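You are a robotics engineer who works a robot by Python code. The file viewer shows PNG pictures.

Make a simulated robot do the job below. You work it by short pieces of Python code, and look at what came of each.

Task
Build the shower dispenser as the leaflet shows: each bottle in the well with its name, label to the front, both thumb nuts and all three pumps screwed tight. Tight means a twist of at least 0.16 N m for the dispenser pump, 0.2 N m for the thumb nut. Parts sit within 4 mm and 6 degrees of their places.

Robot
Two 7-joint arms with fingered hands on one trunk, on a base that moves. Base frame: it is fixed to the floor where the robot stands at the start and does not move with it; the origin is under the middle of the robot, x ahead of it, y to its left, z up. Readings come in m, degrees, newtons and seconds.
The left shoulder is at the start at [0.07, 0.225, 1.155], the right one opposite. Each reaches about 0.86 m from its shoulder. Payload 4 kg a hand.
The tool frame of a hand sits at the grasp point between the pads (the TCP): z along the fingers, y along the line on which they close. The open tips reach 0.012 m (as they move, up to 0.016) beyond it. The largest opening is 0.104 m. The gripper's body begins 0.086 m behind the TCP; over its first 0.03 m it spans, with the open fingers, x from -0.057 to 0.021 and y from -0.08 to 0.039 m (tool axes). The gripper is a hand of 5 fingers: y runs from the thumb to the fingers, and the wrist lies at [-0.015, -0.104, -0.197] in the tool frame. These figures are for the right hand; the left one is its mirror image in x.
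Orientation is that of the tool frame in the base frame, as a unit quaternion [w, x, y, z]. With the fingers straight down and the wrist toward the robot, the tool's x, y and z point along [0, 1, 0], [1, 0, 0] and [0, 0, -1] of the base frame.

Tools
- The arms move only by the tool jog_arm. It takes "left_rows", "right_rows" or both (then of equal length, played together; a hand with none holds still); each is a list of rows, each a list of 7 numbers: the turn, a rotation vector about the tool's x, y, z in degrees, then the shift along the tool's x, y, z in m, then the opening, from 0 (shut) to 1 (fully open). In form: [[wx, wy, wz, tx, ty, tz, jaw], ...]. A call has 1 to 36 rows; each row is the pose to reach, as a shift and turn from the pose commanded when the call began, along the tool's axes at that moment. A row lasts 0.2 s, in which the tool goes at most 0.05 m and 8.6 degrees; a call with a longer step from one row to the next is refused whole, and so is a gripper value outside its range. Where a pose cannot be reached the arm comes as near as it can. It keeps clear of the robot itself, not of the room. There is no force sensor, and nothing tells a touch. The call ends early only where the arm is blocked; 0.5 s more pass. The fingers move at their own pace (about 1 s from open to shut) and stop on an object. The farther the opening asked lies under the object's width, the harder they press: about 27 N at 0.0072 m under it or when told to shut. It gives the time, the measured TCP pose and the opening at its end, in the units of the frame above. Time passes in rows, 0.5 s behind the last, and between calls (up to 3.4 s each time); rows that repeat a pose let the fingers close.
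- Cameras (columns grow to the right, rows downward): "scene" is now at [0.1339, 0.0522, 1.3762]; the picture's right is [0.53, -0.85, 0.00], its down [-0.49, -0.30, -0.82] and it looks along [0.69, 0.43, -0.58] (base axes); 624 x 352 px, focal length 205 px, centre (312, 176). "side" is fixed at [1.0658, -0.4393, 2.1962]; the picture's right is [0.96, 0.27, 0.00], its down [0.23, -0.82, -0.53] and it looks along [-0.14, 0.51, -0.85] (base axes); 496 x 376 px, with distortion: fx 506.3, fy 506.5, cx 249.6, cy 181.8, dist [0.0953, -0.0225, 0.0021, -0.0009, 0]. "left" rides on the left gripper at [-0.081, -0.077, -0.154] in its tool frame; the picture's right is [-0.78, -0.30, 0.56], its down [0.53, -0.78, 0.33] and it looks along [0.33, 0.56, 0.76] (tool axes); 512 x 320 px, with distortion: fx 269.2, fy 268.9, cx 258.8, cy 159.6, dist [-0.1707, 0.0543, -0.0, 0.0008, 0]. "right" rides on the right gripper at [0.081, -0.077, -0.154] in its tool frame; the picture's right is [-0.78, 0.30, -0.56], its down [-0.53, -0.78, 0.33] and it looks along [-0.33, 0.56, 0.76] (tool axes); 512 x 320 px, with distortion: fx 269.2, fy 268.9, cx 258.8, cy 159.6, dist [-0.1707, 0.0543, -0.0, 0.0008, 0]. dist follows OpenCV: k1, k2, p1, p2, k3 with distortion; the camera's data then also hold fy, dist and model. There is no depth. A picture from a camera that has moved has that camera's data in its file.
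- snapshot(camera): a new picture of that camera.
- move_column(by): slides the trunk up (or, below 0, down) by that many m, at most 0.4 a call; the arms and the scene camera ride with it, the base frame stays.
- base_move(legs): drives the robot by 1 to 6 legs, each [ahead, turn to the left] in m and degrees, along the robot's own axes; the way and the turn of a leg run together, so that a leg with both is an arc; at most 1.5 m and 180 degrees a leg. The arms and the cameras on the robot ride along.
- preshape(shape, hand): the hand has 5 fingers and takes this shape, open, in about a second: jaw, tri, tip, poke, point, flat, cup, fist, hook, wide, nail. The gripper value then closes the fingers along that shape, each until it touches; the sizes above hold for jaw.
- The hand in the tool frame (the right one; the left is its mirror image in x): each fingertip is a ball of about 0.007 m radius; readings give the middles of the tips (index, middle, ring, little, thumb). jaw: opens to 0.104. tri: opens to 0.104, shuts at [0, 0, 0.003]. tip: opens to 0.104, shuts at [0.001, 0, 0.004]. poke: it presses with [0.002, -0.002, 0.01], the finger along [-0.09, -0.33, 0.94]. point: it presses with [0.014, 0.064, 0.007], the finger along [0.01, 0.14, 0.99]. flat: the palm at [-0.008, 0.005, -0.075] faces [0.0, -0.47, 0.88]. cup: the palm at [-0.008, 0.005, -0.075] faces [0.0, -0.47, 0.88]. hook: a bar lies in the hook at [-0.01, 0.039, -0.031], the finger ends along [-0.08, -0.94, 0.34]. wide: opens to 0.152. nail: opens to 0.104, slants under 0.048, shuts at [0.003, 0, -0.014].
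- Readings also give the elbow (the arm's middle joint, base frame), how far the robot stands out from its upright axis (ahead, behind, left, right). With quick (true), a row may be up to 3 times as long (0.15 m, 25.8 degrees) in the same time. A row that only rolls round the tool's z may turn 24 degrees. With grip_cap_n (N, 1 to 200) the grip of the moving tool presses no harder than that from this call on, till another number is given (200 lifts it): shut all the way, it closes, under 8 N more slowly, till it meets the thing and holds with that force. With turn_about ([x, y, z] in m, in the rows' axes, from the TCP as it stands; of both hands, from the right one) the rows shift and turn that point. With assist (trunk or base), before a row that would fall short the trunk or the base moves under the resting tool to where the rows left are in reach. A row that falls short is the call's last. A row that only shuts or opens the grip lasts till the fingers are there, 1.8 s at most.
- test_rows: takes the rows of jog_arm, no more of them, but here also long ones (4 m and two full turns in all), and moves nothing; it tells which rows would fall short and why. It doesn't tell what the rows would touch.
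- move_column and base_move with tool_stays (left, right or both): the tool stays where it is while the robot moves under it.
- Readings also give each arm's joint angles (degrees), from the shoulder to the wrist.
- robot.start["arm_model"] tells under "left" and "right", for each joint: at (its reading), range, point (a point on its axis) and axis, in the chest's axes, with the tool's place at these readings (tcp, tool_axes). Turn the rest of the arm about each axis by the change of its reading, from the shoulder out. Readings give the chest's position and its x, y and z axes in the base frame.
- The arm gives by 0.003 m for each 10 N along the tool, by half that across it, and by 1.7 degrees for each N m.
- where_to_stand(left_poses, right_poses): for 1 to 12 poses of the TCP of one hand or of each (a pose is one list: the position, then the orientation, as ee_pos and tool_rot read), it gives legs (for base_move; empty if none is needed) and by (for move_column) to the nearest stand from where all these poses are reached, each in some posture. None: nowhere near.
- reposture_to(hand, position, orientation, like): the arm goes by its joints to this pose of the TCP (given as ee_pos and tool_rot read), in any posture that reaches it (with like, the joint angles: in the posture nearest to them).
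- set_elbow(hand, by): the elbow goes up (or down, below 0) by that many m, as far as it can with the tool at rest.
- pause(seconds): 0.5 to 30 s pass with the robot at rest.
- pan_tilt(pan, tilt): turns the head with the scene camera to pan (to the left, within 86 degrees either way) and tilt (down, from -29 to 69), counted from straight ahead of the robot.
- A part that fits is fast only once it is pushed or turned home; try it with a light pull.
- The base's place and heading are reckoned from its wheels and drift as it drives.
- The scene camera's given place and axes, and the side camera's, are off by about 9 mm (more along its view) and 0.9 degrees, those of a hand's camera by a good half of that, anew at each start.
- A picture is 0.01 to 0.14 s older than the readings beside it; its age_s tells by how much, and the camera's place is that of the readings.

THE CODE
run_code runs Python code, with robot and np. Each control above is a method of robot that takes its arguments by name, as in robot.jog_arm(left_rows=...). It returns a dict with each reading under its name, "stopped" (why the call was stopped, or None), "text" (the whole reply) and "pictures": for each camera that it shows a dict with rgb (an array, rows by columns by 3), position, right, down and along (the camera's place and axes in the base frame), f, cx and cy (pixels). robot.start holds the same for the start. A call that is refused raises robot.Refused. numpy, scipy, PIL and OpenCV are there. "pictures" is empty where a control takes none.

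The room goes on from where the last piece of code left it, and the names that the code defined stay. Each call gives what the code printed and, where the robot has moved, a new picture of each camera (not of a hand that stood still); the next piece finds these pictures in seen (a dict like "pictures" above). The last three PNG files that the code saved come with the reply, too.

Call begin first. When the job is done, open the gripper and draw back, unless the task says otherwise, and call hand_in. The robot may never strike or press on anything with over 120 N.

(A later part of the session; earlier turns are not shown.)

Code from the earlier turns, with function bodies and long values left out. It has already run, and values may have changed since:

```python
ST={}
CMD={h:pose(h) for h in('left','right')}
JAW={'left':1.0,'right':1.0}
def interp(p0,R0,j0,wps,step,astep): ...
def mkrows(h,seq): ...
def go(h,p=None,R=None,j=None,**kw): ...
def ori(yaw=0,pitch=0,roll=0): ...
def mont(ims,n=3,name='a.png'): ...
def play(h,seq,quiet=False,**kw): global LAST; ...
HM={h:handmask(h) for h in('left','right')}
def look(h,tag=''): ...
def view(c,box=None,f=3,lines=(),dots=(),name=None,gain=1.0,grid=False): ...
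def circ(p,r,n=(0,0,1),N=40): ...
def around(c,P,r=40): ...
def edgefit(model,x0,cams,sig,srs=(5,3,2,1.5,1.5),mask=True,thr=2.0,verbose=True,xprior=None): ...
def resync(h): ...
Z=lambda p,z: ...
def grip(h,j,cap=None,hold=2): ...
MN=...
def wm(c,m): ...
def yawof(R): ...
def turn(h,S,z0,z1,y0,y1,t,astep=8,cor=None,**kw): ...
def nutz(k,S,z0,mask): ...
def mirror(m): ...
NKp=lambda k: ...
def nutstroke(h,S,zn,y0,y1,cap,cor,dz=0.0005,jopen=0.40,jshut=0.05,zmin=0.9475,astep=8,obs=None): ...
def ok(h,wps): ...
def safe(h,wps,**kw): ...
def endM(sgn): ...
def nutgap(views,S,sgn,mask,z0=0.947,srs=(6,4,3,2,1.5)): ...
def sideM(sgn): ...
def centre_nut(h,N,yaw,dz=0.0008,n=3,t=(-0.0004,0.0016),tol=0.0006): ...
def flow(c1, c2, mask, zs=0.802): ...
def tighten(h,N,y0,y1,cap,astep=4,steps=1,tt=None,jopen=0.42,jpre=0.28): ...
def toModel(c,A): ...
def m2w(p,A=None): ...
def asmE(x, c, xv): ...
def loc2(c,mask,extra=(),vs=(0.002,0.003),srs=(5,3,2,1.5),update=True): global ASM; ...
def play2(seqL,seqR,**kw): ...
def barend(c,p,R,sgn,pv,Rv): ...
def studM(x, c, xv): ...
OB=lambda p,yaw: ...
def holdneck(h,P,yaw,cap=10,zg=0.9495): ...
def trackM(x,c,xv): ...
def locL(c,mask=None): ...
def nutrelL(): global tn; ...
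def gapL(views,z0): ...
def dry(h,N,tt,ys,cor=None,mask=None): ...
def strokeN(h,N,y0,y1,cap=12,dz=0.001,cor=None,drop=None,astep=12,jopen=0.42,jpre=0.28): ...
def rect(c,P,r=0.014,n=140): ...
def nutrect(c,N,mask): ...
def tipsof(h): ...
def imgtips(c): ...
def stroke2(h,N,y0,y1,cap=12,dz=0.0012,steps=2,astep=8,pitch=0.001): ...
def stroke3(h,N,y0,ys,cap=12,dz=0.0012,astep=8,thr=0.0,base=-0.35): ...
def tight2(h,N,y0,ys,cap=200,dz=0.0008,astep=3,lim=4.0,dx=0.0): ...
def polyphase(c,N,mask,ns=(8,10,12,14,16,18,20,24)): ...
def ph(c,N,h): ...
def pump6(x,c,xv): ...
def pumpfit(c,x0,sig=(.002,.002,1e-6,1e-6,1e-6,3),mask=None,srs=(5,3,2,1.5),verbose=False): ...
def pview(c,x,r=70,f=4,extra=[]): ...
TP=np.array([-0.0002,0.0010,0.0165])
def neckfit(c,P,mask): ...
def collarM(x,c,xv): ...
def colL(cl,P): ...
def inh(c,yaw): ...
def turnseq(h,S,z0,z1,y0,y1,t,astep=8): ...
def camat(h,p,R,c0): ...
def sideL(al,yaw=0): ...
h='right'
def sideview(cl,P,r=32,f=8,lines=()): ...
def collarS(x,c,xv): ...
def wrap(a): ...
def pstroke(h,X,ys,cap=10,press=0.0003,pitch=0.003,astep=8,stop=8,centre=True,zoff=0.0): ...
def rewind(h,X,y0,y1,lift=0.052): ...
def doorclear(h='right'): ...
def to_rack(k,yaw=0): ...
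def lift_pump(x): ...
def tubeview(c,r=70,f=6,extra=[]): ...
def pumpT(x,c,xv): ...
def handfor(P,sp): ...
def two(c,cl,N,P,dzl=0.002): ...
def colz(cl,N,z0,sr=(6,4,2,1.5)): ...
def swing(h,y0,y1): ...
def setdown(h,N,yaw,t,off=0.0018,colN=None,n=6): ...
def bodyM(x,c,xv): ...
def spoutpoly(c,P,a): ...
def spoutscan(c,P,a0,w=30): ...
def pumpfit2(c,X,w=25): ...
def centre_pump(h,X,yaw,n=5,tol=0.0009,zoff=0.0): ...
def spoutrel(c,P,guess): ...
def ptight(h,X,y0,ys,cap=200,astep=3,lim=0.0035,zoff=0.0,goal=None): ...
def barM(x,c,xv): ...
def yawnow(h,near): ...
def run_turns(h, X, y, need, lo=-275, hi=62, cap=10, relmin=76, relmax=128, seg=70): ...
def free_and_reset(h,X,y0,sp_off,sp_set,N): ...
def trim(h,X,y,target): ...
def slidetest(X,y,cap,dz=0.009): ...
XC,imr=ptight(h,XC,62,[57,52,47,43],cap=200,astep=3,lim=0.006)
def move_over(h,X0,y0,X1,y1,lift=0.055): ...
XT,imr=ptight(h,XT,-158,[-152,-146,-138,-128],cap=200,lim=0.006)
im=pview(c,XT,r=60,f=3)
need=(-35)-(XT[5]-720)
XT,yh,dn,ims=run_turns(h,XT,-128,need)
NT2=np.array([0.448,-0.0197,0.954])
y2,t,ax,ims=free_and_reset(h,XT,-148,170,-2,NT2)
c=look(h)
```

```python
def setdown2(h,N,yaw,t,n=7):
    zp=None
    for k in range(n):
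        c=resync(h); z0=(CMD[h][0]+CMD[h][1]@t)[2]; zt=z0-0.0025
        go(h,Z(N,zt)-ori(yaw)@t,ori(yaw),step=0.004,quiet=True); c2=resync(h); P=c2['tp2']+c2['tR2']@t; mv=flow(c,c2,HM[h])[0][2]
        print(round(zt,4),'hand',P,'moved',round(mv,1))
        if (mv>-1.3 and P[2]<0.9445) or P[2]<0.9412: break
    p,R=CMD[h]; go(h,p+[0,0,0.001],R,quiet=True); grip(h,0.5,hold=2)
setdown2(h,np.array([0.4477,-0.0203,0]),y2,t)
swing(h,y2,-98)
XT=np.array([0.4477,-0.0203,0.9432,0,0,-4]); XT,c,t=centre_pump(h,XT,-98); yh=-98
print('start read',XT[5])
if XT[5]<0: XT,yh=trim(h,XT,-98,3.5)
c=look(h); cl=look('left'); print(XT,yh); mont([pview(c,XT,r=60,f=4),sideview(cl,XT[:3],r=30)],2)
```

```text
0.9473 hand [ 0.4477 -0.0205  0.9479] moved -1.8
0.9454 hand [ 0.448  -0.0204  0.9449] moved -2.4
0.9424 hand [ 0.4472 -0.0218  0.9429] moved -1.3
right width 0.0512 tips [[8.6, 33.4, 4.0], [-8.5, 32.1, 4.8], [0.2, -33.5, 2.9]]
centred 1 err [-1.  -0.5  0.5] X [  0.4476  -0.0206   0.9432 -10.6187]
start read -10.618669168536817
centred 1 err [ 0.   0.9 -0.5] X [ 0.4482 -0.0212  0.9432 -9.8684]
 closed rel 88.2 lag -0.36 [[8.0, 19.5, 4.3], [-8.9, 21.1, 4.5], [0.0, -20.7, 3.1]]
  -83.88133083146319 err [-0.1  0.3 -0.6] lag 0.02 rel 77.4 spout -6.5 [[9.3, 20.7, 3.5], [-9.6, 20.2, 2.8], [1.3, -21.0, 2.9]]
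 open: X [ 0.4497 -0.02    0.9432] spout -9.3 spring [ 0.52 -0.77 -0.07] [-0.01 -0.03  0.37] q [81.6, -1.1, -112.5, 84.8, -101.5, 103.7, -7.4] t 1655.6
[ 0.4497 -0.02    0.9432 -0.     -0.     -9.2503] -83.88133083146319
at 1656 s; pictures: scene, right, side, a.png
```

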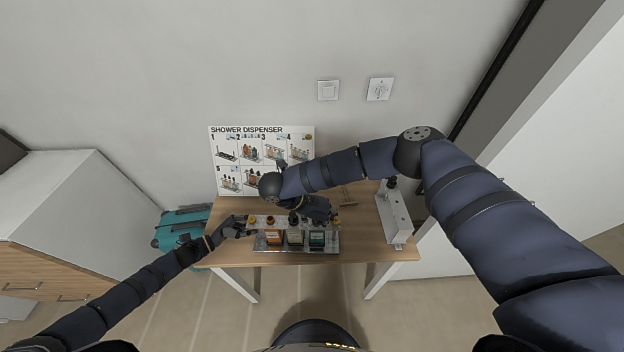

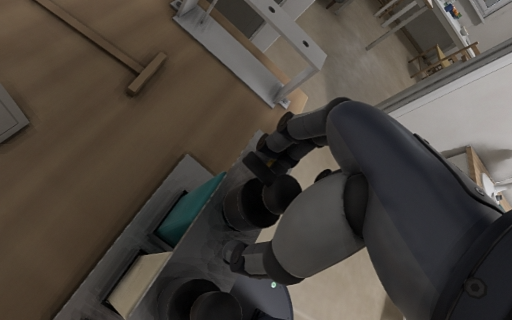

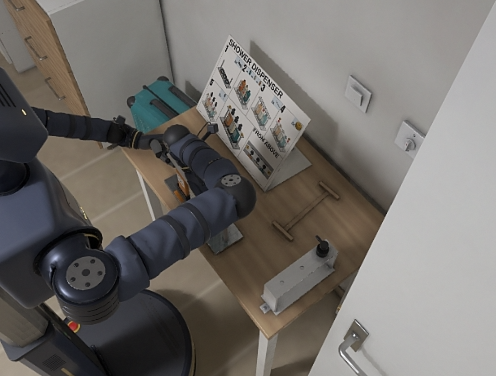

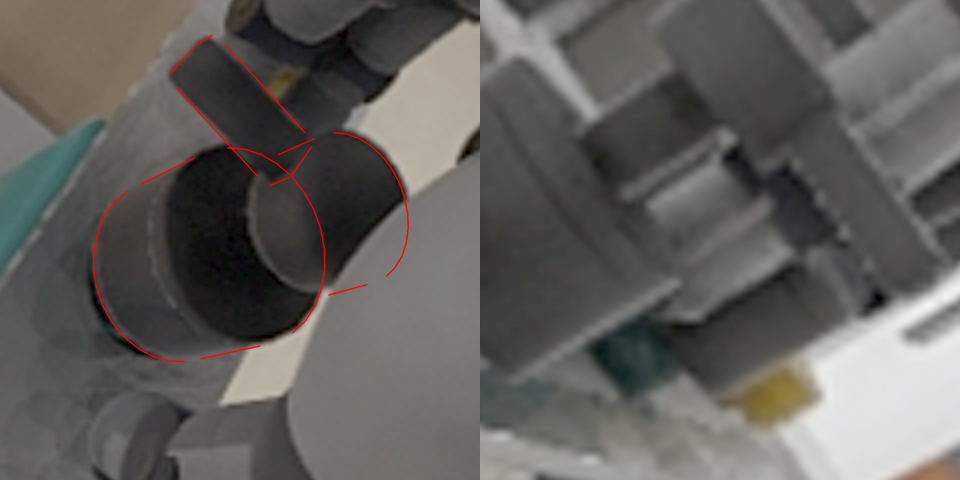

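```python
def reseat(h,X,y0,delta,N):
    X,c,t=centre_pump(h,X,y0); s0=X[5]
    p,R=CMD[h]; play(h,[(p,R,0.36),(p,R,0),(p,R,0),(p,R,0)],quiet=True,grip_cap_n=12); ax=p+R@t; z=ax[2]; c0=look(h); x0=spoutrel(c0,ax,X[5]); cl0=look('left')
    turn(h,ax,z,z+0.0015,y0,y0+5,t,astep=3,quiet=True); turn(h,ax,z+0.0015,z+0.003,y0+5,y0+20,t,astep=5,quiet=True); turn(h,ax,z+0.003,z+0.006,y0+20,y0+20.01,t,quiet=True); z+=0.006
    c=look(h); cl=look('left'); P=c['tp2']+c['tR2']@t; x=spoutrel(c,P,x0[5]+15); print('closed spout',x0[5],'lifted',P,'spout',x[5])
    y2=y0+20+(x0[5]+delta-x[5]); turn(h,ax,z,z,y0+20,y2,t,astep=4,quiet=True); c=look(h); print('set',spoutrel(c,P,x0[5]+delta)[5])
    return y2,t,[view(k,around(k,Z(N,0.924),60),4,gain=1.6) for k in (cl0,cl)]
swing(h,yh,-105)
y2,t,ims=reseat(h,XT,-105,11,NT2)
mont(ims,2)
```

```text
centred 2 err [ 0.2 -0.2  0.4] X [ 0.4491 -0.0199  0.9432 -7.8551]
closed spout -8.46756100575904 lifted [ 0.4499 -0.0203  0.9495] spout 12.097269215941502
set 2.432567623693328
at 1664 s; pictures: scene, right, side, a.png
```

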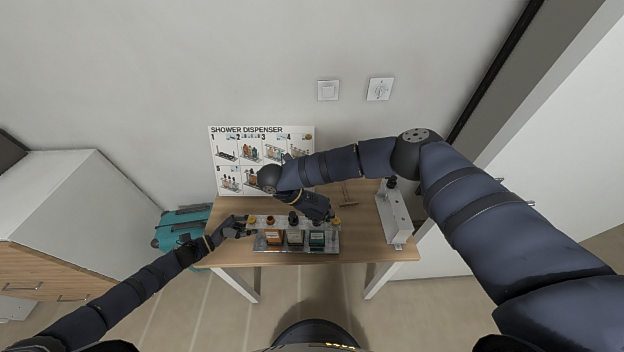

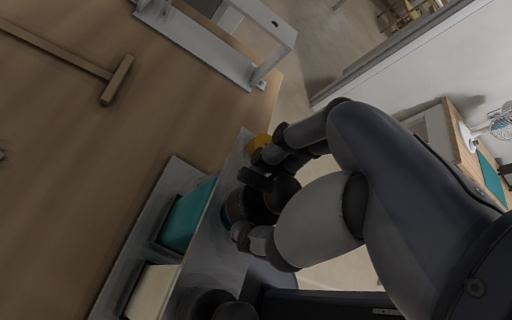

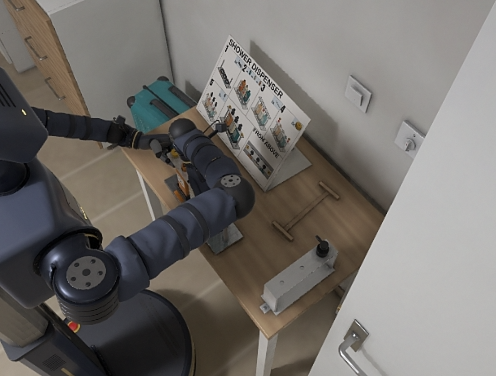

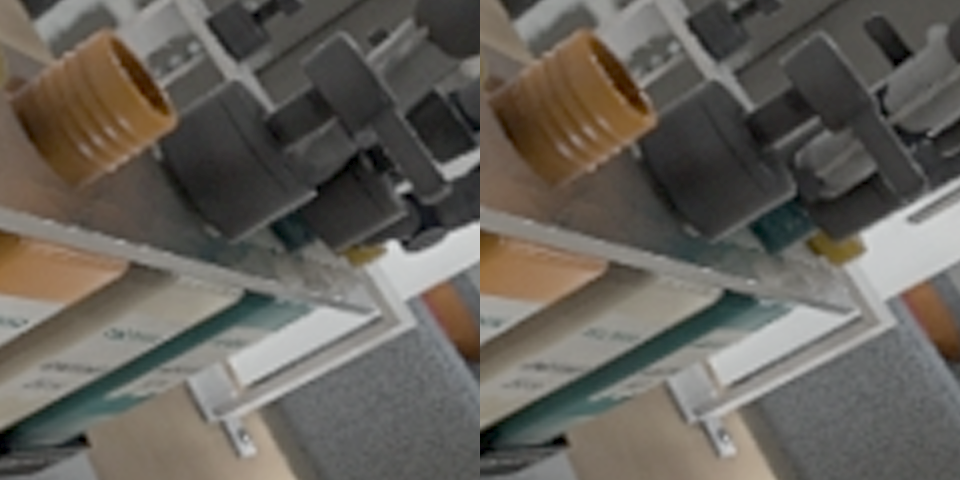

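```python
setdown2(h,np.array([0.4487,-0.0202,0]),y2,t)
XT=np.array([0.4485,-0.0202,0.9432,0,0,1]); XT,c,t=centre_pump(h,XT,y2); print('start read',XT[5])
XT,imr,hit=pstroke(h,XT,[y2,y2+7],press=0.0005,stop=16); yh=y2+7
c=look(h); print(XT,yh); mont(imr,3)
```

```text
0.9471 hand [ 0.4489 -0.021   0.9473] moved -3.9
0.9448 hand [ 0.4481 -0.0204  0.9446] moved -1.9
0.9421 hand [ 0.4478 -0.0191  0.943 ] moved -0.7
right width 0.0525 tips [[9.0, 32.9, 3.5], [-9.1, 34.0, 4.5], [-0.2, -34.5, 3.2]]
centred 1 err [-0.1 -0.3 -0.6] X [ 0.4484 -0.0203  0.9432  1.0404]
start read 1.0403968825228445
centred 0 err [-0.1 -0.3 -0.6] X [ 0.4484 -0.0202  0.9432  0.9442]
 closed rel 94.9 lag -0.05 [[9.4, 19.8, 3.7], [-9.5, 20.2, 4.3], [0.0, -21.3, 2.5]]
  -87.56483022170055 err [0.  1.3 0.5] lag -0.17 rel 90.5 spout 3.0 [[9.4, 19.8, 3.7], [-9.4, 19.1, 3.8], [0.9, -20.7, 2.4]]
 open: X [ 0.4486 -0.0188  0.9432] spout 2.6 spring [-0.01  0.07  0.05] [0.   0.01 0.08] q [81.1, -1.4, -111.8, 83.1, -99.9, 104.5, -4.8] t 1673.2
[ 0.4486 -0.0188  0.9432  0.     -0.      2.6037] -87.56483022170055
at 1673 s; pictures: scene, right, side, a.png
```

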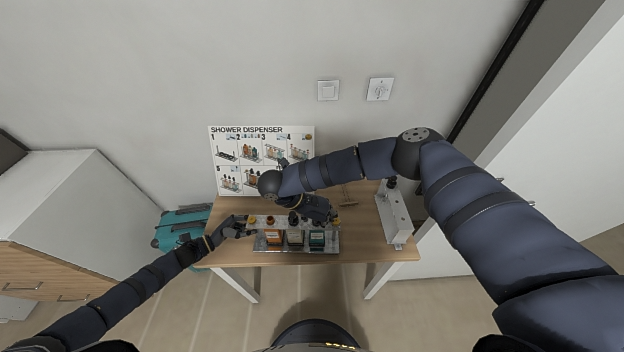

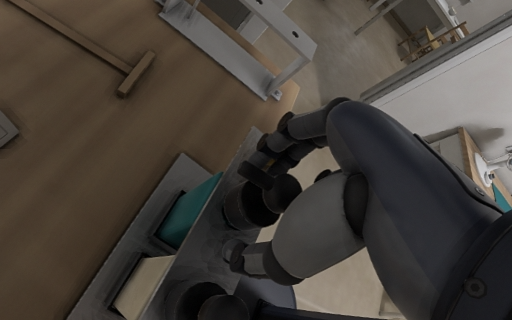

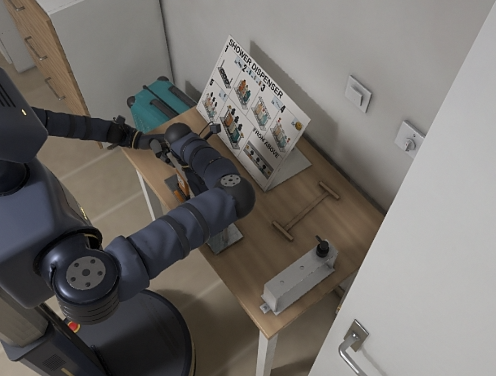

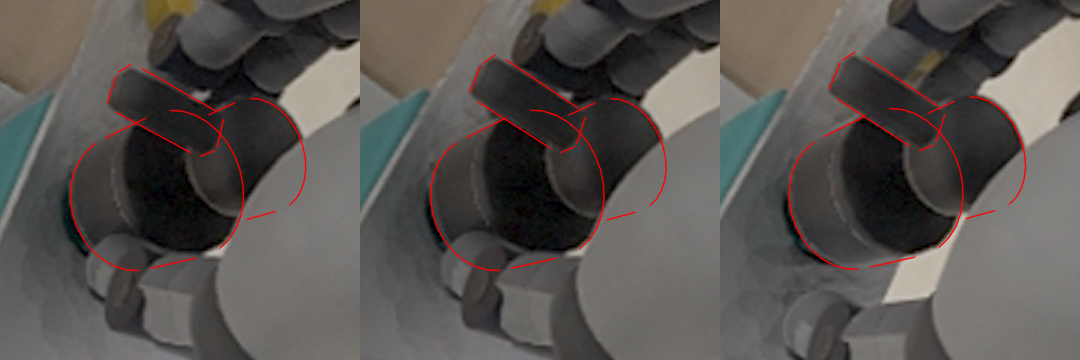

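```python
ST0=XT[5]
XT,imr,hit=pstroke(h,XT,[-88,-135,-180,-225,-275],press=0.001,stop=16); d0=XT[5]-ST0; print('hit',hit)
if not hit:
    XT,yh,dn,ims=run_turns(h,XT,-275,-850-d0)
    print('total',d0+dn,yh)
    mont(ims,len(ims))
```

```text
centred 0 err [-0.2 -0.4 -0.7] X [ 0.4485 -0.0187  0.9432  2.5351]
 closed rel 91.2 lag 0.29 [[8.7, 18.7, 3.8], [-8.9, 19.1, 3.7], [0.7, -21.5, 2.4]]
  -135 err [-0.8 -1.7  0.3] lag -0.0 rel 94.5 spout -40.5 [[8.7, 18.7, 3.8], [-7.7, 20.2, 4.8], [0.7, -21.5, 2.4]]
  -180 err [ 1.2 -2.   0.5] lag 0.09 rel 97.3 spout -82.7 [[8.7, 18.7, 3.8], [-7.7, 20.2, 4.8], [0.7, -21.5, 2.4]]
  -225 err [ 0.6 -1.7  1.3] lag 0.21 rel 97.8 spout -127.2 [[8.7, 18.7, 3.8], [-7.7, 20.2, 4.8], [0.9, -21.2, 3.1]]
  -275 err [-1.1 -1.7  0.9] lag 0.16 rel 94.7 spout 179.7 [[8.7, 18.7, 3.8], [-7.7, 20.2, 4.8], [0.9, -21.2, 3.1]]
 open: X [ 0.4478 -0.02    0.9417] spout -178.9 spring [ 0.09 -0.27  0.37] [-0.04 -0.02  0.03] q [70.6, 35.3, -98.0, 102.1, -96.5, 39.7, 157.2] t 1684.7
hit False
centred 2 err [-0.3 -0.1  0.7] X [  0.448   -0.0188   0.9417 181.4232]
 closed rel 120.8 lag 0.08 [[9.2, 19.8, 3.6], [-8.8, 20.0, 3.7], [0.4, -20.5, 3.0]]
  -5.4 err [ 0.1 -0.7 -0.4] lag -0.07 rel 121.9 spout 116.5 [[9.2, 19.8, 3.6], [-8.7, 19.9, 3.4], [-0.8, -21.3, 1.5]]
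  -72.8 err [ 1.  -0.5 -0.9] lag 0.02 rel 122.1 spout 49.3 [[8.7, 20.2, 3.9], [-8.7, 19.9, 3.4], [-0.7, -21.0, 3.0]]
  -140.2 err [ 0.5 -1.7 -1.1] lag -0.16 rel 122.2 spout -18.0 [[8.7, 20.2, 3.9], [-8.7, 19.9, 3.4], [-0.3, -20.6, 3.7]]
  -207.6 err [ 0.1 -2.4 -0.4] lag -0.03 rel 123.8 spout -83.8 [[8.7, 20.2, 3.9], [-8.4, 20.3, 2.8], [-1.4, -20.3, 3.1]]
  -275.0 err [ 0.7 -0.8 -0.7] lag -0.3 rel 122.4 spout -152.6 [[8.7, 20.2, 3.9], [-8.1, 18.6, 3.1], [-0.4, -20.9, 2.7]]
 open: X [ 0.4468 -0.0185  0.9389] spout -149.8 spring [-0.25 -0.16 -0.92] [-0.15  0.07  0.01] q [71.9, 34.8, -99.4, 102.0, -96.1, 39.2, 158.5] t 1707.8
== done -330.9 of -668.5320335065094
centred 2 err [-0.3  0.8 -0. ] X [   0.4462   -0.0187    0.9389 -150.7317]
 closed rel 76.0 lag -0.18 [[9.1, 19.0, 4.0], [-9.2, 18.7, 3.7], [-0.3, -22.1, 3.3]]
  -275.0 err [ 0.1 -0.3 -0.1] lag 0.08 rel 82.1 spout 167.1 [[7.9, 18.2, 4.2], [-9.1, 17.4, 3.0], [-1.5, -21.7, 3.4]]
 open: X [ 0.4481 -0.0212  0.9386] spout -201.9 spring [-0.87  0.45 -0.7 ] [-0.03 -0.06  0.19] q [73.1, 34.6, -101.4, 102.3, -95.4, 37.6, 158.4] t 1717.1
== done -383.0 of -668.5320335065094
centred 1 err [-0.  -0.8  0.9] X [  0.4484  -0.0189   0.9386 165.3755]
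 closed rel 109.9 lag 0.16 [[9.2, 18.7, 3.6], [-7.9, 20.3, 4.4], [-0.8, -20.8, 2.6]]
  0.9 err [-1.   0.9 -0.2] lag 0.06 rel 110.4 spout 111.3 [[9.2, 18.7, 3.6], [-8.4, 20.8, 3.8], [-0.8, -20.8, 2.6]]
  -56.2 err [-0.4  0.3 -0.4] lag 0.03 rel 108.7 spout 52.5 [[9.2, 18.7, 3.6], [-8.4, 20.8, 3.8], [0.9, -20.5, 3.1]]
  -113.3 err [-0.   0.1  0.1] lag 0.05 rel 108.4 spout -4.9 [[9.2, 18.7, 3.6], [-9.4, 21.0, 4.1], [0.9, -20.5, 3.1]]
  -170.4 err [-0.3  0.2  0.3] lag -0.04 rel 107.6 spout -62.8 [[9.2, 18.7, 3.6], [-9.3, 19.6, 2.9], [0.9, -20.5, 3.1]]
  -227.5 err [-1.6  0.  -0. ] lag 0.13 rel 110.4 spout -117.1 [[8.2, 18.0, 3.6], [-9.3, 19.6, 2.9], [0.4, -20.5, 2.6]]
 open: X [ 0.4468 -0.02    0.9362] spout -119.1 spring [0.01 0.18 0.08] [-0.    0.02  0.08] q [66.3, 23.0, -88.1, 80.7, -72.9, 71.6, 96.5] t 1738.0
== done -660.3 of -668.5320335065094
centred 1 err [-0.3 -0.1 -0.6] X [   0.4471   -0.0198    0.9362 -118.3612]
 closed rel 104.5 lag -0.04 [[9.1, 17.0, 3.3], [-8.7, 19.3, 4.5], [-0.3, -22.8, 2.6]]
  -227.3 err [-1.7  0.3  1.3] lag -0.05 rel 104.3 spout -123.0 [[7.7, 16.3, 3.9], [-8.9, 19.1, 3.5], [-0.3, -22.8, 2.6]]
 open: X [ 0.4465 -0.0194  0.9362] spout -123.7 spring [0.06 0.04 0.23] [0.02 0.04 0.07] q [66.3, 22.9, -88.4, 80.8, -73.2, 71.6, 96.9] t 1744.3
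== done -664.9 of -668.5320335065094
total -846.3383939824084 -227.29999999999995
at 1744 s; pictures: scene, right, side, a.png
```

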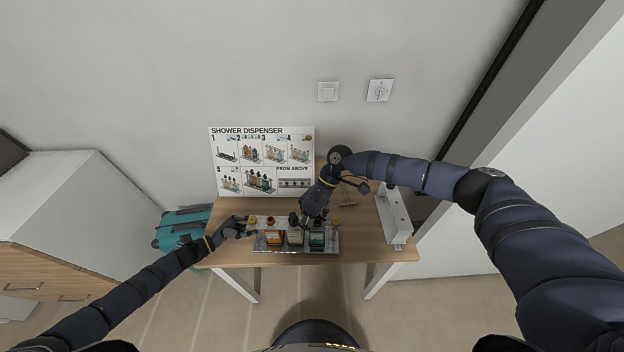

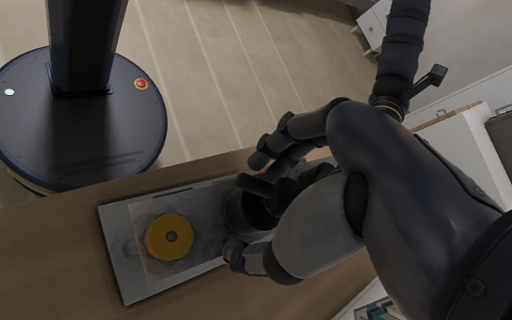

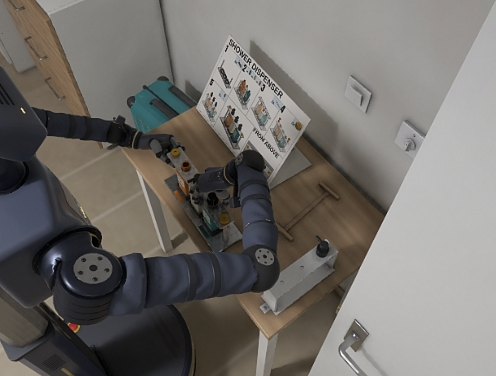

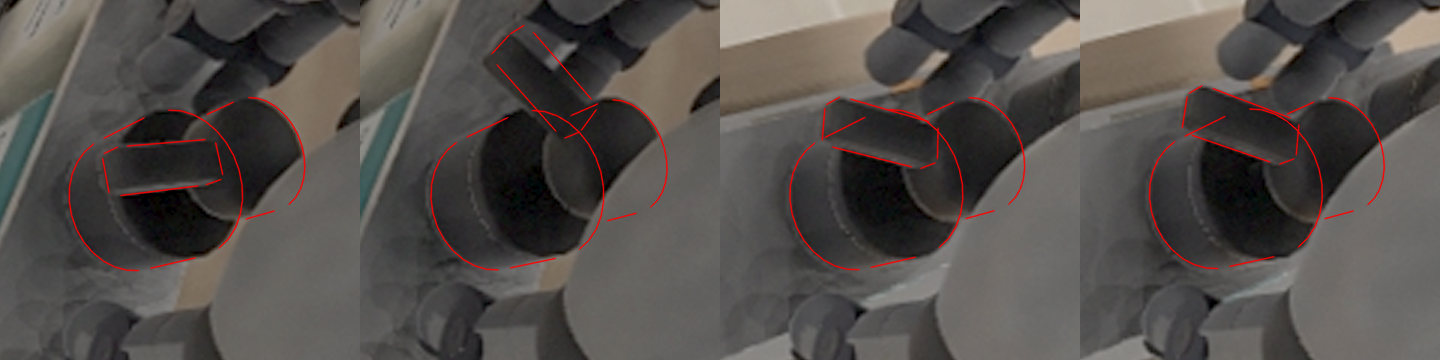

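```python
swing(h,-227,-205)
XT,imr=ptight(h,XT,-205,[-217,-229,-241,-249,-256,-262,-268,-274],cap=200,astep=5,lim=0.006)
mont(imr,4)
```

```text
centred 0 err [-0.2 -0.2 -0.7] X [   0.4466   -0.0201    0.9362 -125.1773]
 closed lag -0.22 spout -124.3 [[9.2, 16.5, 3.4], [-10.6, 16.4, 2.5], [-1.6, -21.8, 2.6]]
  -217 err [ 0.9  0.9 -0.6] dlag 0.18 spout -133.4 off [ 0.4 -0.7 -1.3] [[9.2, 16.5, 3.4], [-8.9, 16.1, 4.4], [-1.6, -21.8, 2.6]]
  -229 err [-0.4  1.4 -0.7] dlag 0.26 spout -143.2 off [ 0.9 -0.7 -1.4] [[9.1, 15.8, 4.1], [-8.9, 16.1, 4.4], [-1.6, -21.8, 2.6]]
  -241 err [-0.4  1.5 -0.7] dlag 0.28 spout -155.0 off [ 1.1 -0.7 -1.4] [[9.1, 15.8, 4.1], [-8.9, 16.1, 4.4], [0.2, -21.7, 3.2]]
  -249 err [ 0.1  1.4 -0.9] dlag 0.29 spout -167.2 off [ 1.4 -0.4 -1.6] [[7.5, 16.6, 4.2], [-8.8, 16.1, 3.4], [0.8, -21.9, 3.2]]
  -256 err [ 0.5  1.7 -1.9] dlag 0.3 spout -174.9 off [ 1.8 -0.6 -2.6] [[7.5, 16.6, 4.2], [-8.8, 16.1, 3.4], [0.8, -21.9, 3.2]]
  -262 err [ 0.   1.3 -1.6] dlag 0.16 spout 179.5 off [ 0.8 -1.4 -2.3] [[7.5, 16.6, 4.2], [-8.8, 16.1, 3.4], [0.1, -21.6, 3.1]]
  -268 err [-0.1  1.4 -1.4] dlag 0.18 spout 174.2 off [ 0.6 -0.9 -2.1] [[7.5, 16.6, 4.2], [-9.1, 17.1, 2.9], [0.1, -21.6, 3.1]]
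  -274 err [ 0.2  1.  -0.8] dlag 0.47 spout 170.2 off [ 0.1 -0.6 -1.5] [[9.3, 16.0, 3.4], [-9.2, 16.9, 3.9], [-0.3, -22.2, 3.0]]
 open: X [ 0.4466 -0.0194  0.9362] spout -125.2 -> 168.9 spring [-1.26 -0.86  0.27] [-0.07  0.04  0.06] t 1758.1
at 1758 s; pictures: scene, right, side, a.png
```

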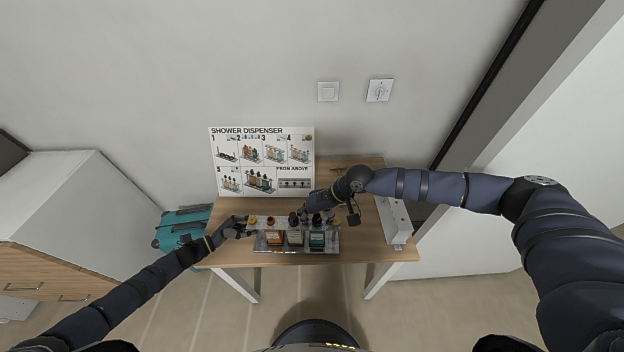

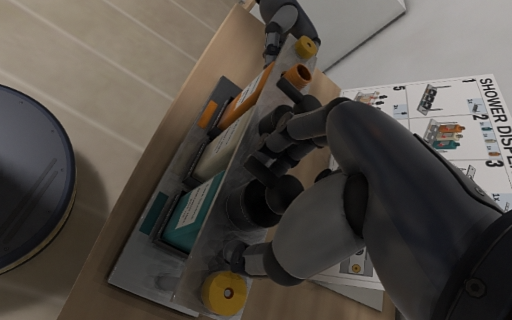

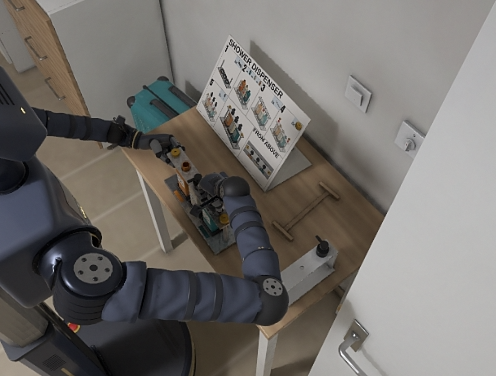

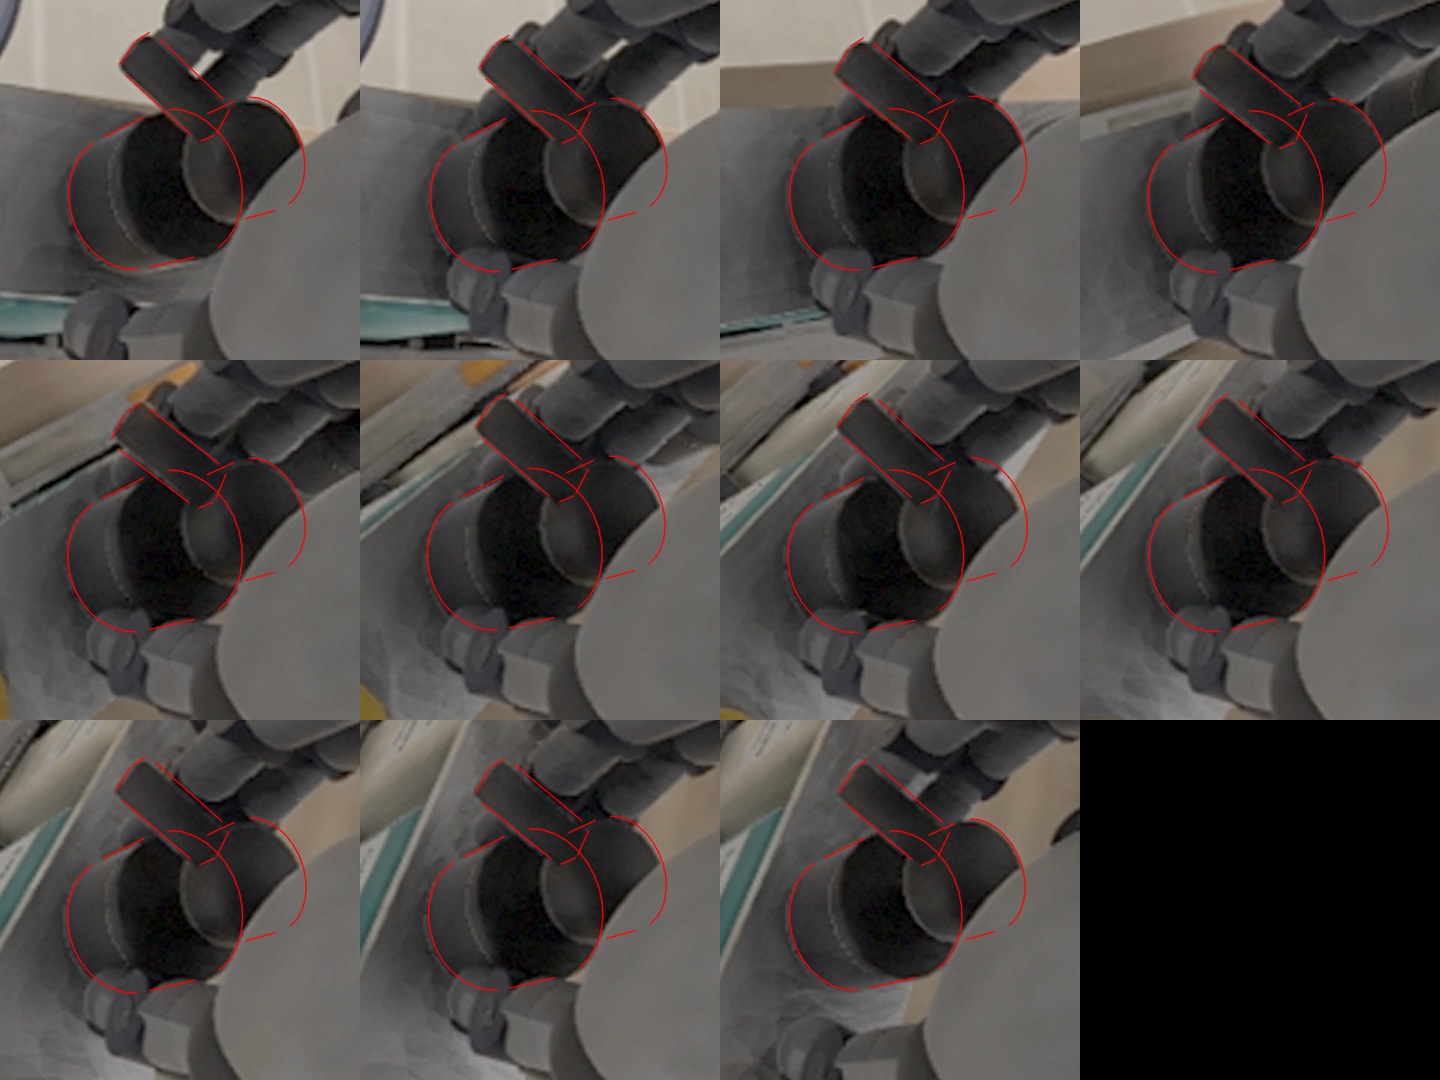

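```python
rewind(h,XT,-274,62); XT[5]=wrap(XT[5]-62)+62
XT,imr=ptight(h,XT,62,[57,52,47,43],cap=200,astep=3,lim=0.006)
mont(imr,4)
```

```text
centred 1 err [-0.1  0.1 -0.3] X [  0.4473  -0.0193   0.9362 171.3963]
 closed lag 0.23 spout 169.5 [[9.1, 15.2, 3.9], [-8.5, 18.7, 4.8], [1.0, -20.2, 2.2]]
  57 err [-0.6  0.7  0.3] dlag 0.39 spout 171.6 off [-2.4  0.7 -0. ] [[9.1, 15.2, 3.9], [-8.5, 18.7, 4.8], [-0.6, -20.5, 2.4]]
  52 err [-1.4  1.5  0.6] dlag 0.43 spout 170.3 off [-3.3  0.1  0.3] [[10.1, 13.8, 3.7], [-7.6, 20.2, 5.1], [-3.2, -20.5, 2.0]]
  47 err [-1.4  2.2  0.2] dlag 0.96 spout 169.1 off [-3.9 -0.3 -0.2] [[10.1, 13.8, 3.7], [-7.6, 20.2, 5.1], [-3.6, -21.2, 1.5]]
  43 err [-1.   1.1  0.2] dlag 1.07 spout 169.7 off [-2.7  0.1 -0.1] [[10.7, 14.3, 4.0], [-10.6, 20.2, 3.3], [-4.4, -19.3, 2.0]]
 open: X [ 0.4479 -0.0195  0.9362] spout 171.4 -> 169.5 spring [ 0.86 -0.95  0.32] [-0.15 -0.04 -0.76] t 1774.4
at 1774 s; pictures: scene, right, side, a.png
```

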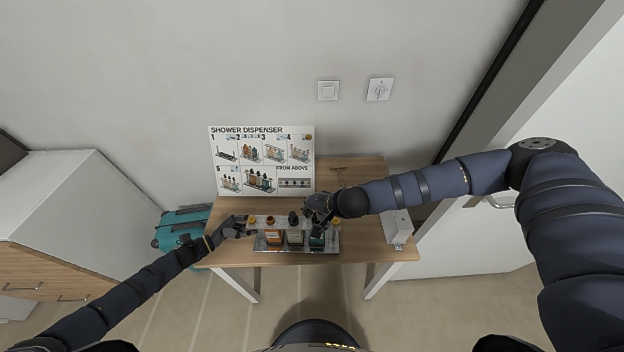

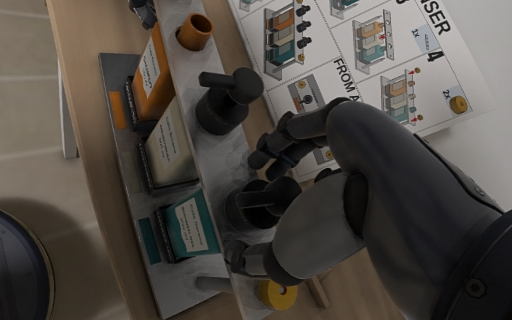

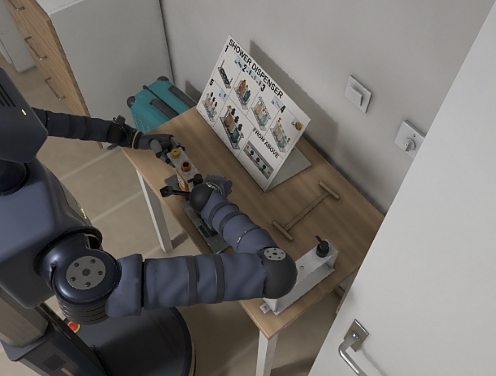

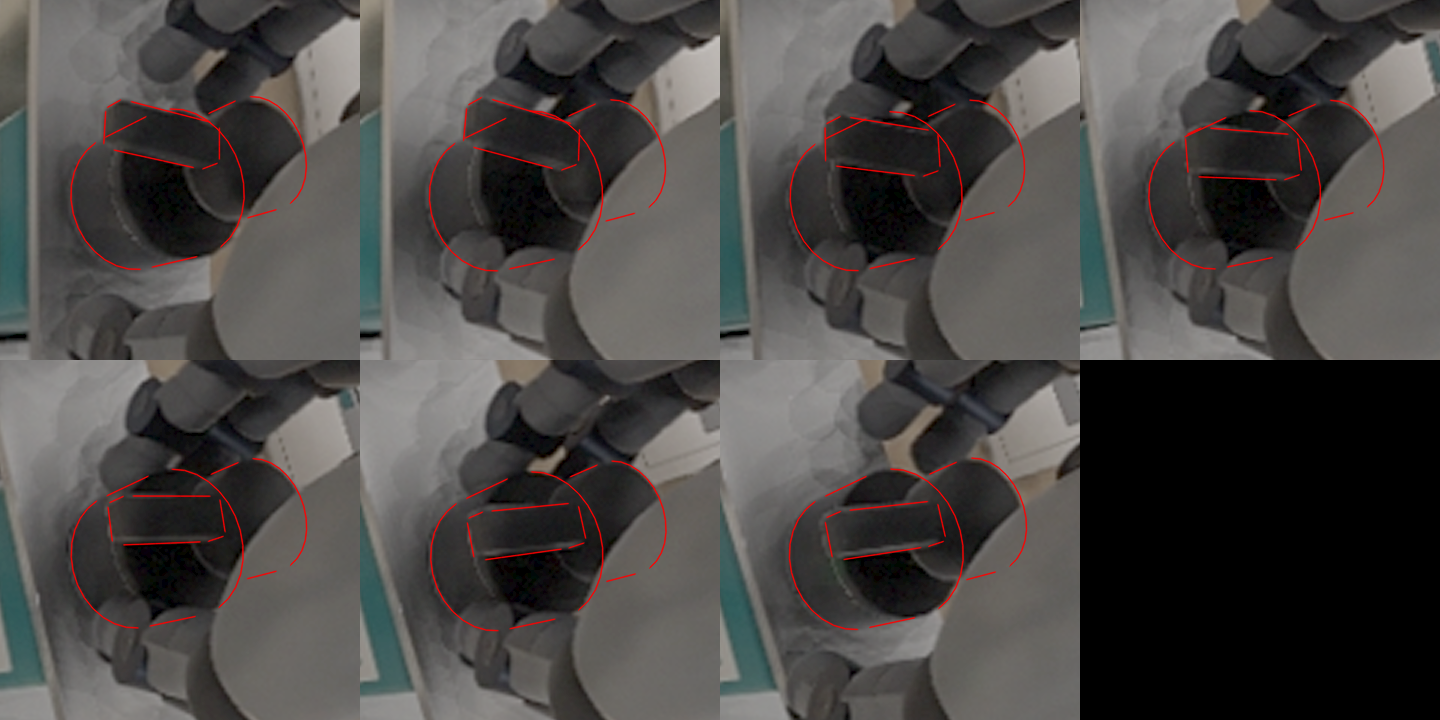

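```python
t=TP.copy(); resync(h); p,R=CMD[h]
go(h,Z(p,1.02),ori(43),0.5,step=0.015,quiet=True)
go(h,np.array([0.452,0.10,1.02]),ori(45),0.5,step=0.02); c=resync(h)
NO=edgefit(lambda x,c,xv:[circ(x,0.0094,N=30)],[0.4555,0.130,0.954],[wm(c,MN)],[.003,.003,1e-6],srs=(4,2,1.5))
view(c,(40,0,360,320),3,[circ(NO,0.0094)],gain=1.5,name='a.png')
for zz in (1.0,):
    seq=interp(*CMD[h],0.5,[(Z(NO,zz)-ori(45)@TP,ori(45),0.5),(Z(NO,0.94)-ori(45)@TP,ori(45),0.5)],0.05,20)+turnseq(h,NO,0.94,0.94,45,-120,TP,12)
    print(robot.test_rows(right_rows=mkrows(h,seq))['text'].split('\n')[0])
print(ST['robot x, y, heading'],ST['chest position'],ST['stands out'])
print(robot.start['arm_model']['right'])
```

```text
right p [0.4522 0.1038 1.0187] err mm [ 0.2  3.8 -1.3] rot err [-0.08  0.09 -0.46] w 0.0523 q [86.5, 12.1, -108.1, 105.9, -134.1, 53.2, -112.5] elb [ 0.4  -0.27  1.31] t 1777.6
fit [0.4554 0.1298 0.954 ] n 30 rms px 0.14
right hand would fall short: row 13, 14, 15, 16, 17, 18 (row 13: the arm would meet the robot's body; short by 0.0 m and 7.0 degrees; no clear posture reaches the last pose from here; it does with the tool turned by [14.0, 6.0, 0.0] degrees about the base axes; with assist the robot looks for a place from which the rows are in reach)
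[0.5044, -0.1257, 50.7] [0.5056, -0.1273, 1.3367] [0.509, 0.27, 0.53, 0.337]
{'at': [93.04, 21.32, -68.47, 108.75, -118.33, 106.06, -102.71], 'range': [[-66.0, 170.0], [-23.0, 147.0], [-147.0, 147.0], [2.0, 144.0], [-164.0, 164.0], [-115.0, 115.0], [-172.0, 172.0]], 'point': [[0.0698, -0.1552, 0.0001], [0.0698, -0.2252, 0.0], [0.1619, -0.2612, 0.005], [0.3831, -0.3278, 0.0241], [0.403, -0.2361, 0.062], [0.4035, -0.0385, 0.1355], [0.4366, -0.0385, 0.0915]], 'axis': [[0.0, -1.0, -0.0001], [0.0532, 0.0001, -0.9986], [0.9303, -0.3635, 0.0495], [-0.1827, -0.342, 0.9218], [0.0023, 0.9374, 0.3483], [-0.7787, 0.2202, -0.5875], [0.6023, 0.0, -0.7983]], 'slides': [False, False, False, False, False, False, False], 'tcp': [0.5081, -0.0235, -0.0617], 'tool_axes': [[0.0001, 1.0, 0.0], [1.0, -0.0001, 0.0006], [0.0006, 0.0, -1.0]]}
at 1778 s; pictures: scene, right, side, a.png
```

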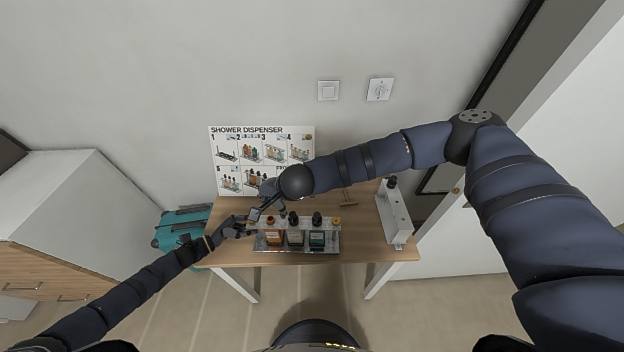

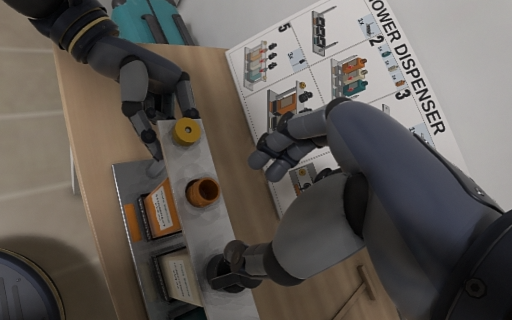

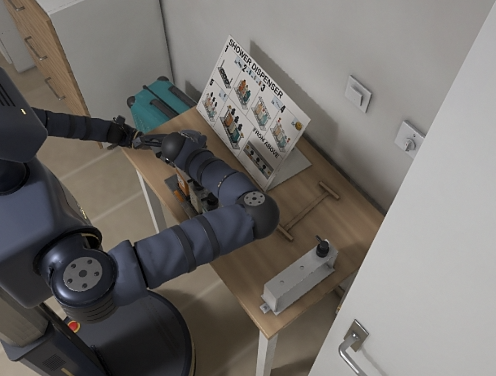

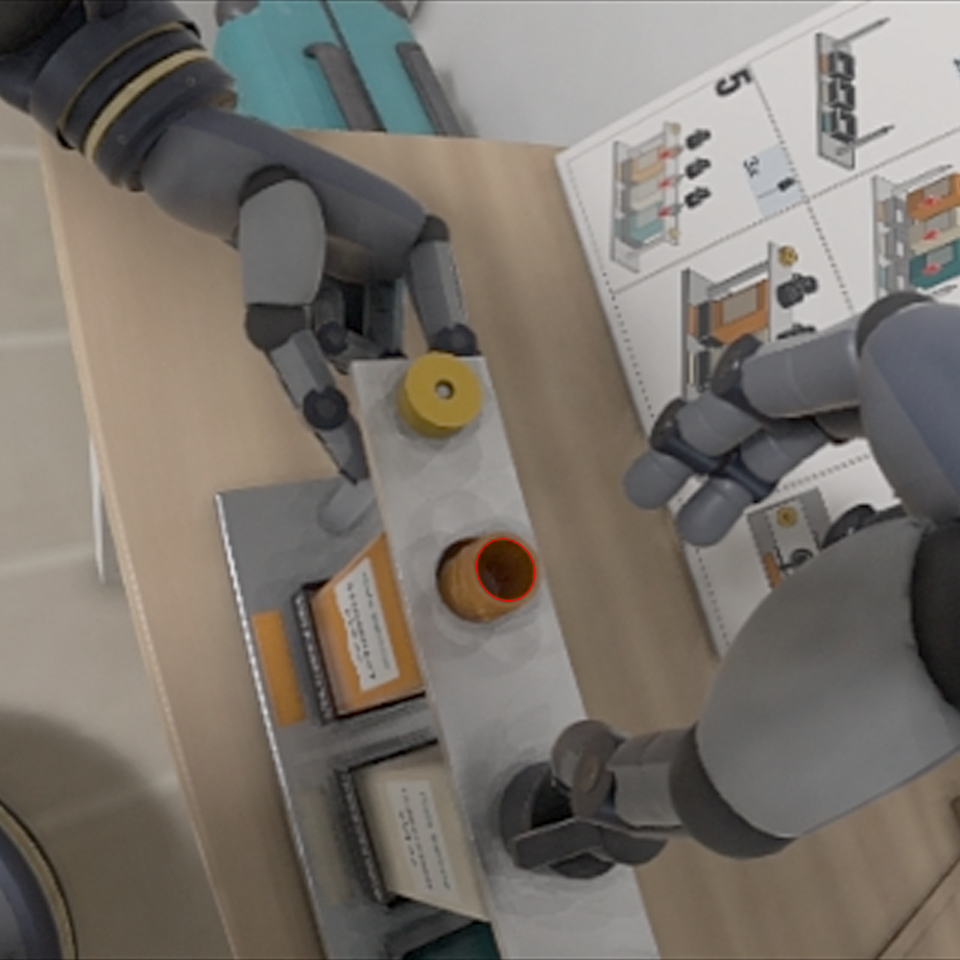

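```python
XT[5]=169.5-360
go(h,Z(XT[:3],1.01)-ori(45)@TP,ori(45),0.5,step=0.02,quiet=True)
XTh=XT.copy(); 
resync(h); zt=XT[2]+0.057
seq=interp(*CMD[h],0.5,[(Z(XT[:3],zt)-ori(45)@TP,ori(45),0.5)],0.015,7)+[(a,b,0.5) for a,b,_ in turnseq(h,XT[:3],zt,zt,45,-275,TP,16)[1:]]
play(h,seq,quiet=True); c=resync(h); XT=pumpfit2(c,XT,15); print(XT)
go(h,XT[:3]+[0,0,0.012]-ori(-275)@TP,ori(-275),quiet=True,step=0.012)
XT,imr=ptight(h,XT,-275,[-269,-263,-255,-245],cap=200,lim=0.008)
c=look(h); XT[5]=-245+84; XT=pumpfit2(c,XT,32); print(XT)
mont(imr+[pview(c,XT,r=60,f=3)],4)
```

```text
[   0.4472   -0.0193    0.9362   -0.       -0.     -191.8369]
centred 2 err [-0.2  0.4  0.4] X [   0.4475   -0.0198    0.9362 -191.9392]
 closed lag 0.14 spout 168.1 [[7.5, 19.7, 3.1], [-9.3, 19.4, 3.6], [-0.8, -20.5, 1.6]]
  -269 err [ 0.7  0.6 -0.4] dlag -0.11 spout 170.1 off [1.2 1.6 0. ] [[7.5, 19.7, 3.1], [-8.8, 18.8, 2.5], [2.3, -20.5, 2.2]]
  -263 err [1.5 0.9 0.8] dlag -0.53 spout 170.4 off [1.9 2.  1.2] [[7.5, 19.7, 3.1], [-10.3, 18.3, 3.0], [3.7, -20.5, 1.8]]
  -255 err [2.3 0.5 0.6] dlag -0.7 spout 175.2 off [2.6 1.6 1. ] [[7.5, 19.7, 3.1], [-10.3, 18.3, 3.0], [3.7, -20.5, 1.8]]
  -245 err [-0.6 -0.9 -0.2] dlag -0.44 spout -169.9 off [-0.1  0.5  0.3] [[7.8, 18.4, 2.4], [-9.8, 18.8, 4.3], [-4.2, -19.3, 2.0]]
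 open: X [ 0.4474 -0.0202  0.9362] spout 168.1 -> -162.7 spring [-0.35  0.84  0.37] [-0.14 -0.05  0.27] t 1795.6
[   0.4474   -0.0202    0.9362    0.       -0.     -162.773 ]
at 1796 s; pictures: scene, right, side, a.png
```

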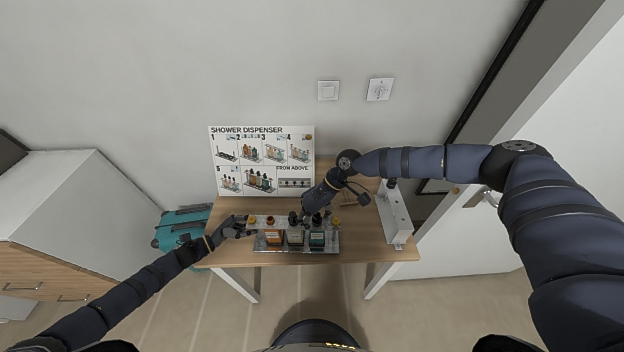

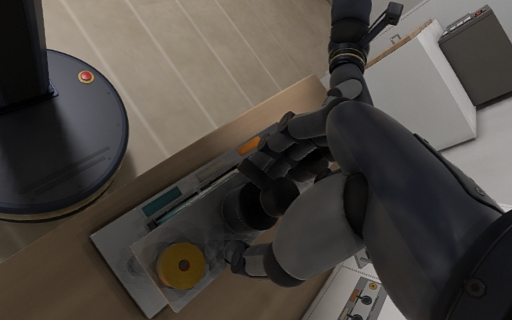

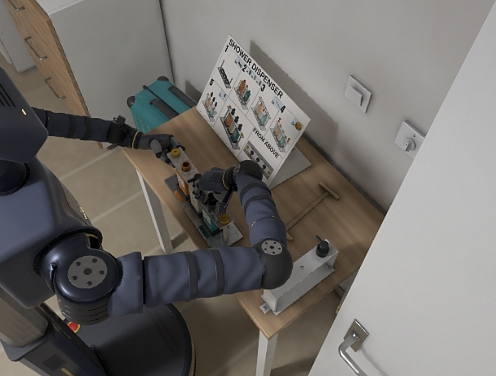

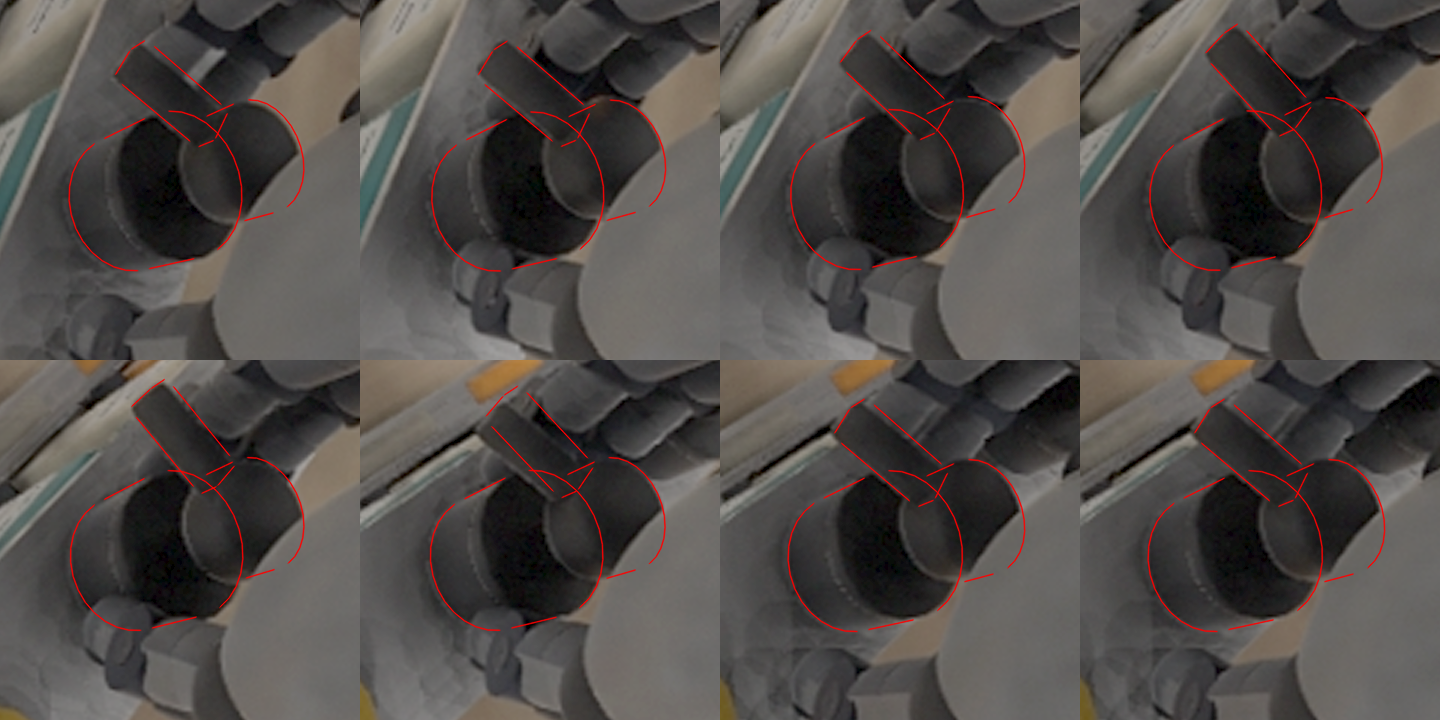

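```python
XT,yh,dn,ims=run_turns(h,XT,-245,705)
print(XT,yh,dn)
if abs(dn-705)<8:
    rewind(h,XT,yh,-275); XT[5]=wrap(XT[5]+275)-275
    y2,t,ax,ims=free_and_reset(h,XT,-275,28,9,NT2)
    c=look(h); P=c['tp2']+c['tR2']@t; print('set',wrap(spoutrel(c,P,9)[5]),y2,P)
    mont(ims,2)
```

```text
centred 1 err [-0.  0.  0.] X [   0.4462   -0.0192    0.9362 -159.7328]
 closed rel 113.5 lag 0.04 [[8.9, 18.6, 4.1], [-8.3, 20.8, 4.3], [1.0, -21.9, 3.2]]
  -207.6 err [ 0.4 -2.8  0.3] lag 0.2 rel 106.8 spout -100.8 [[8.7, 17.2, 4.7], [-8.7, 19.8, 4.2], [2.0, -21.0, 2.6]]
  -140.2 err [ 3.7 -2.7  0.3] lag -0.36 rel 101.7 spout -38.5 [[8.7, 17.2, 4.7], [-8.5, 19.7, 3.5], [0.9, -20.4, 2.3]]
  -72.8 err [ 3.8 -0.3 -0.4] lag -0.14 rel 103.4 spout 30.6 [[8.7, 17.2, 4.7], [-8.0, 21.1, 3.5], [-0.1, -20.1, 2.3]]
  -5.4 err [ 1.2  1.1 -0.2] lag 0.06 rel 94.5 spout 89.1 [[8.8, 17.6, 2.6], [-8.0, 21.1, 3.5], [-0.1, -20.1, 2.3]]
 open: X [ 0.4493 -0.0196  0.9382] spout 93.5 spring [-0.88 -0.33  0.52] [ 0.16 -0.02 -0.08] q [85.5, 14.1, -121.7, 113.7, -143.8, 79.3, -57.5] t 1808.4
== done 256.2 of 705
[ 0.4493 -0.0196  0.9382  0.     -0.     93.4626] -5.399999999999977 256.23561585663225
at 1808 s; pictures: scene, right, side
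```

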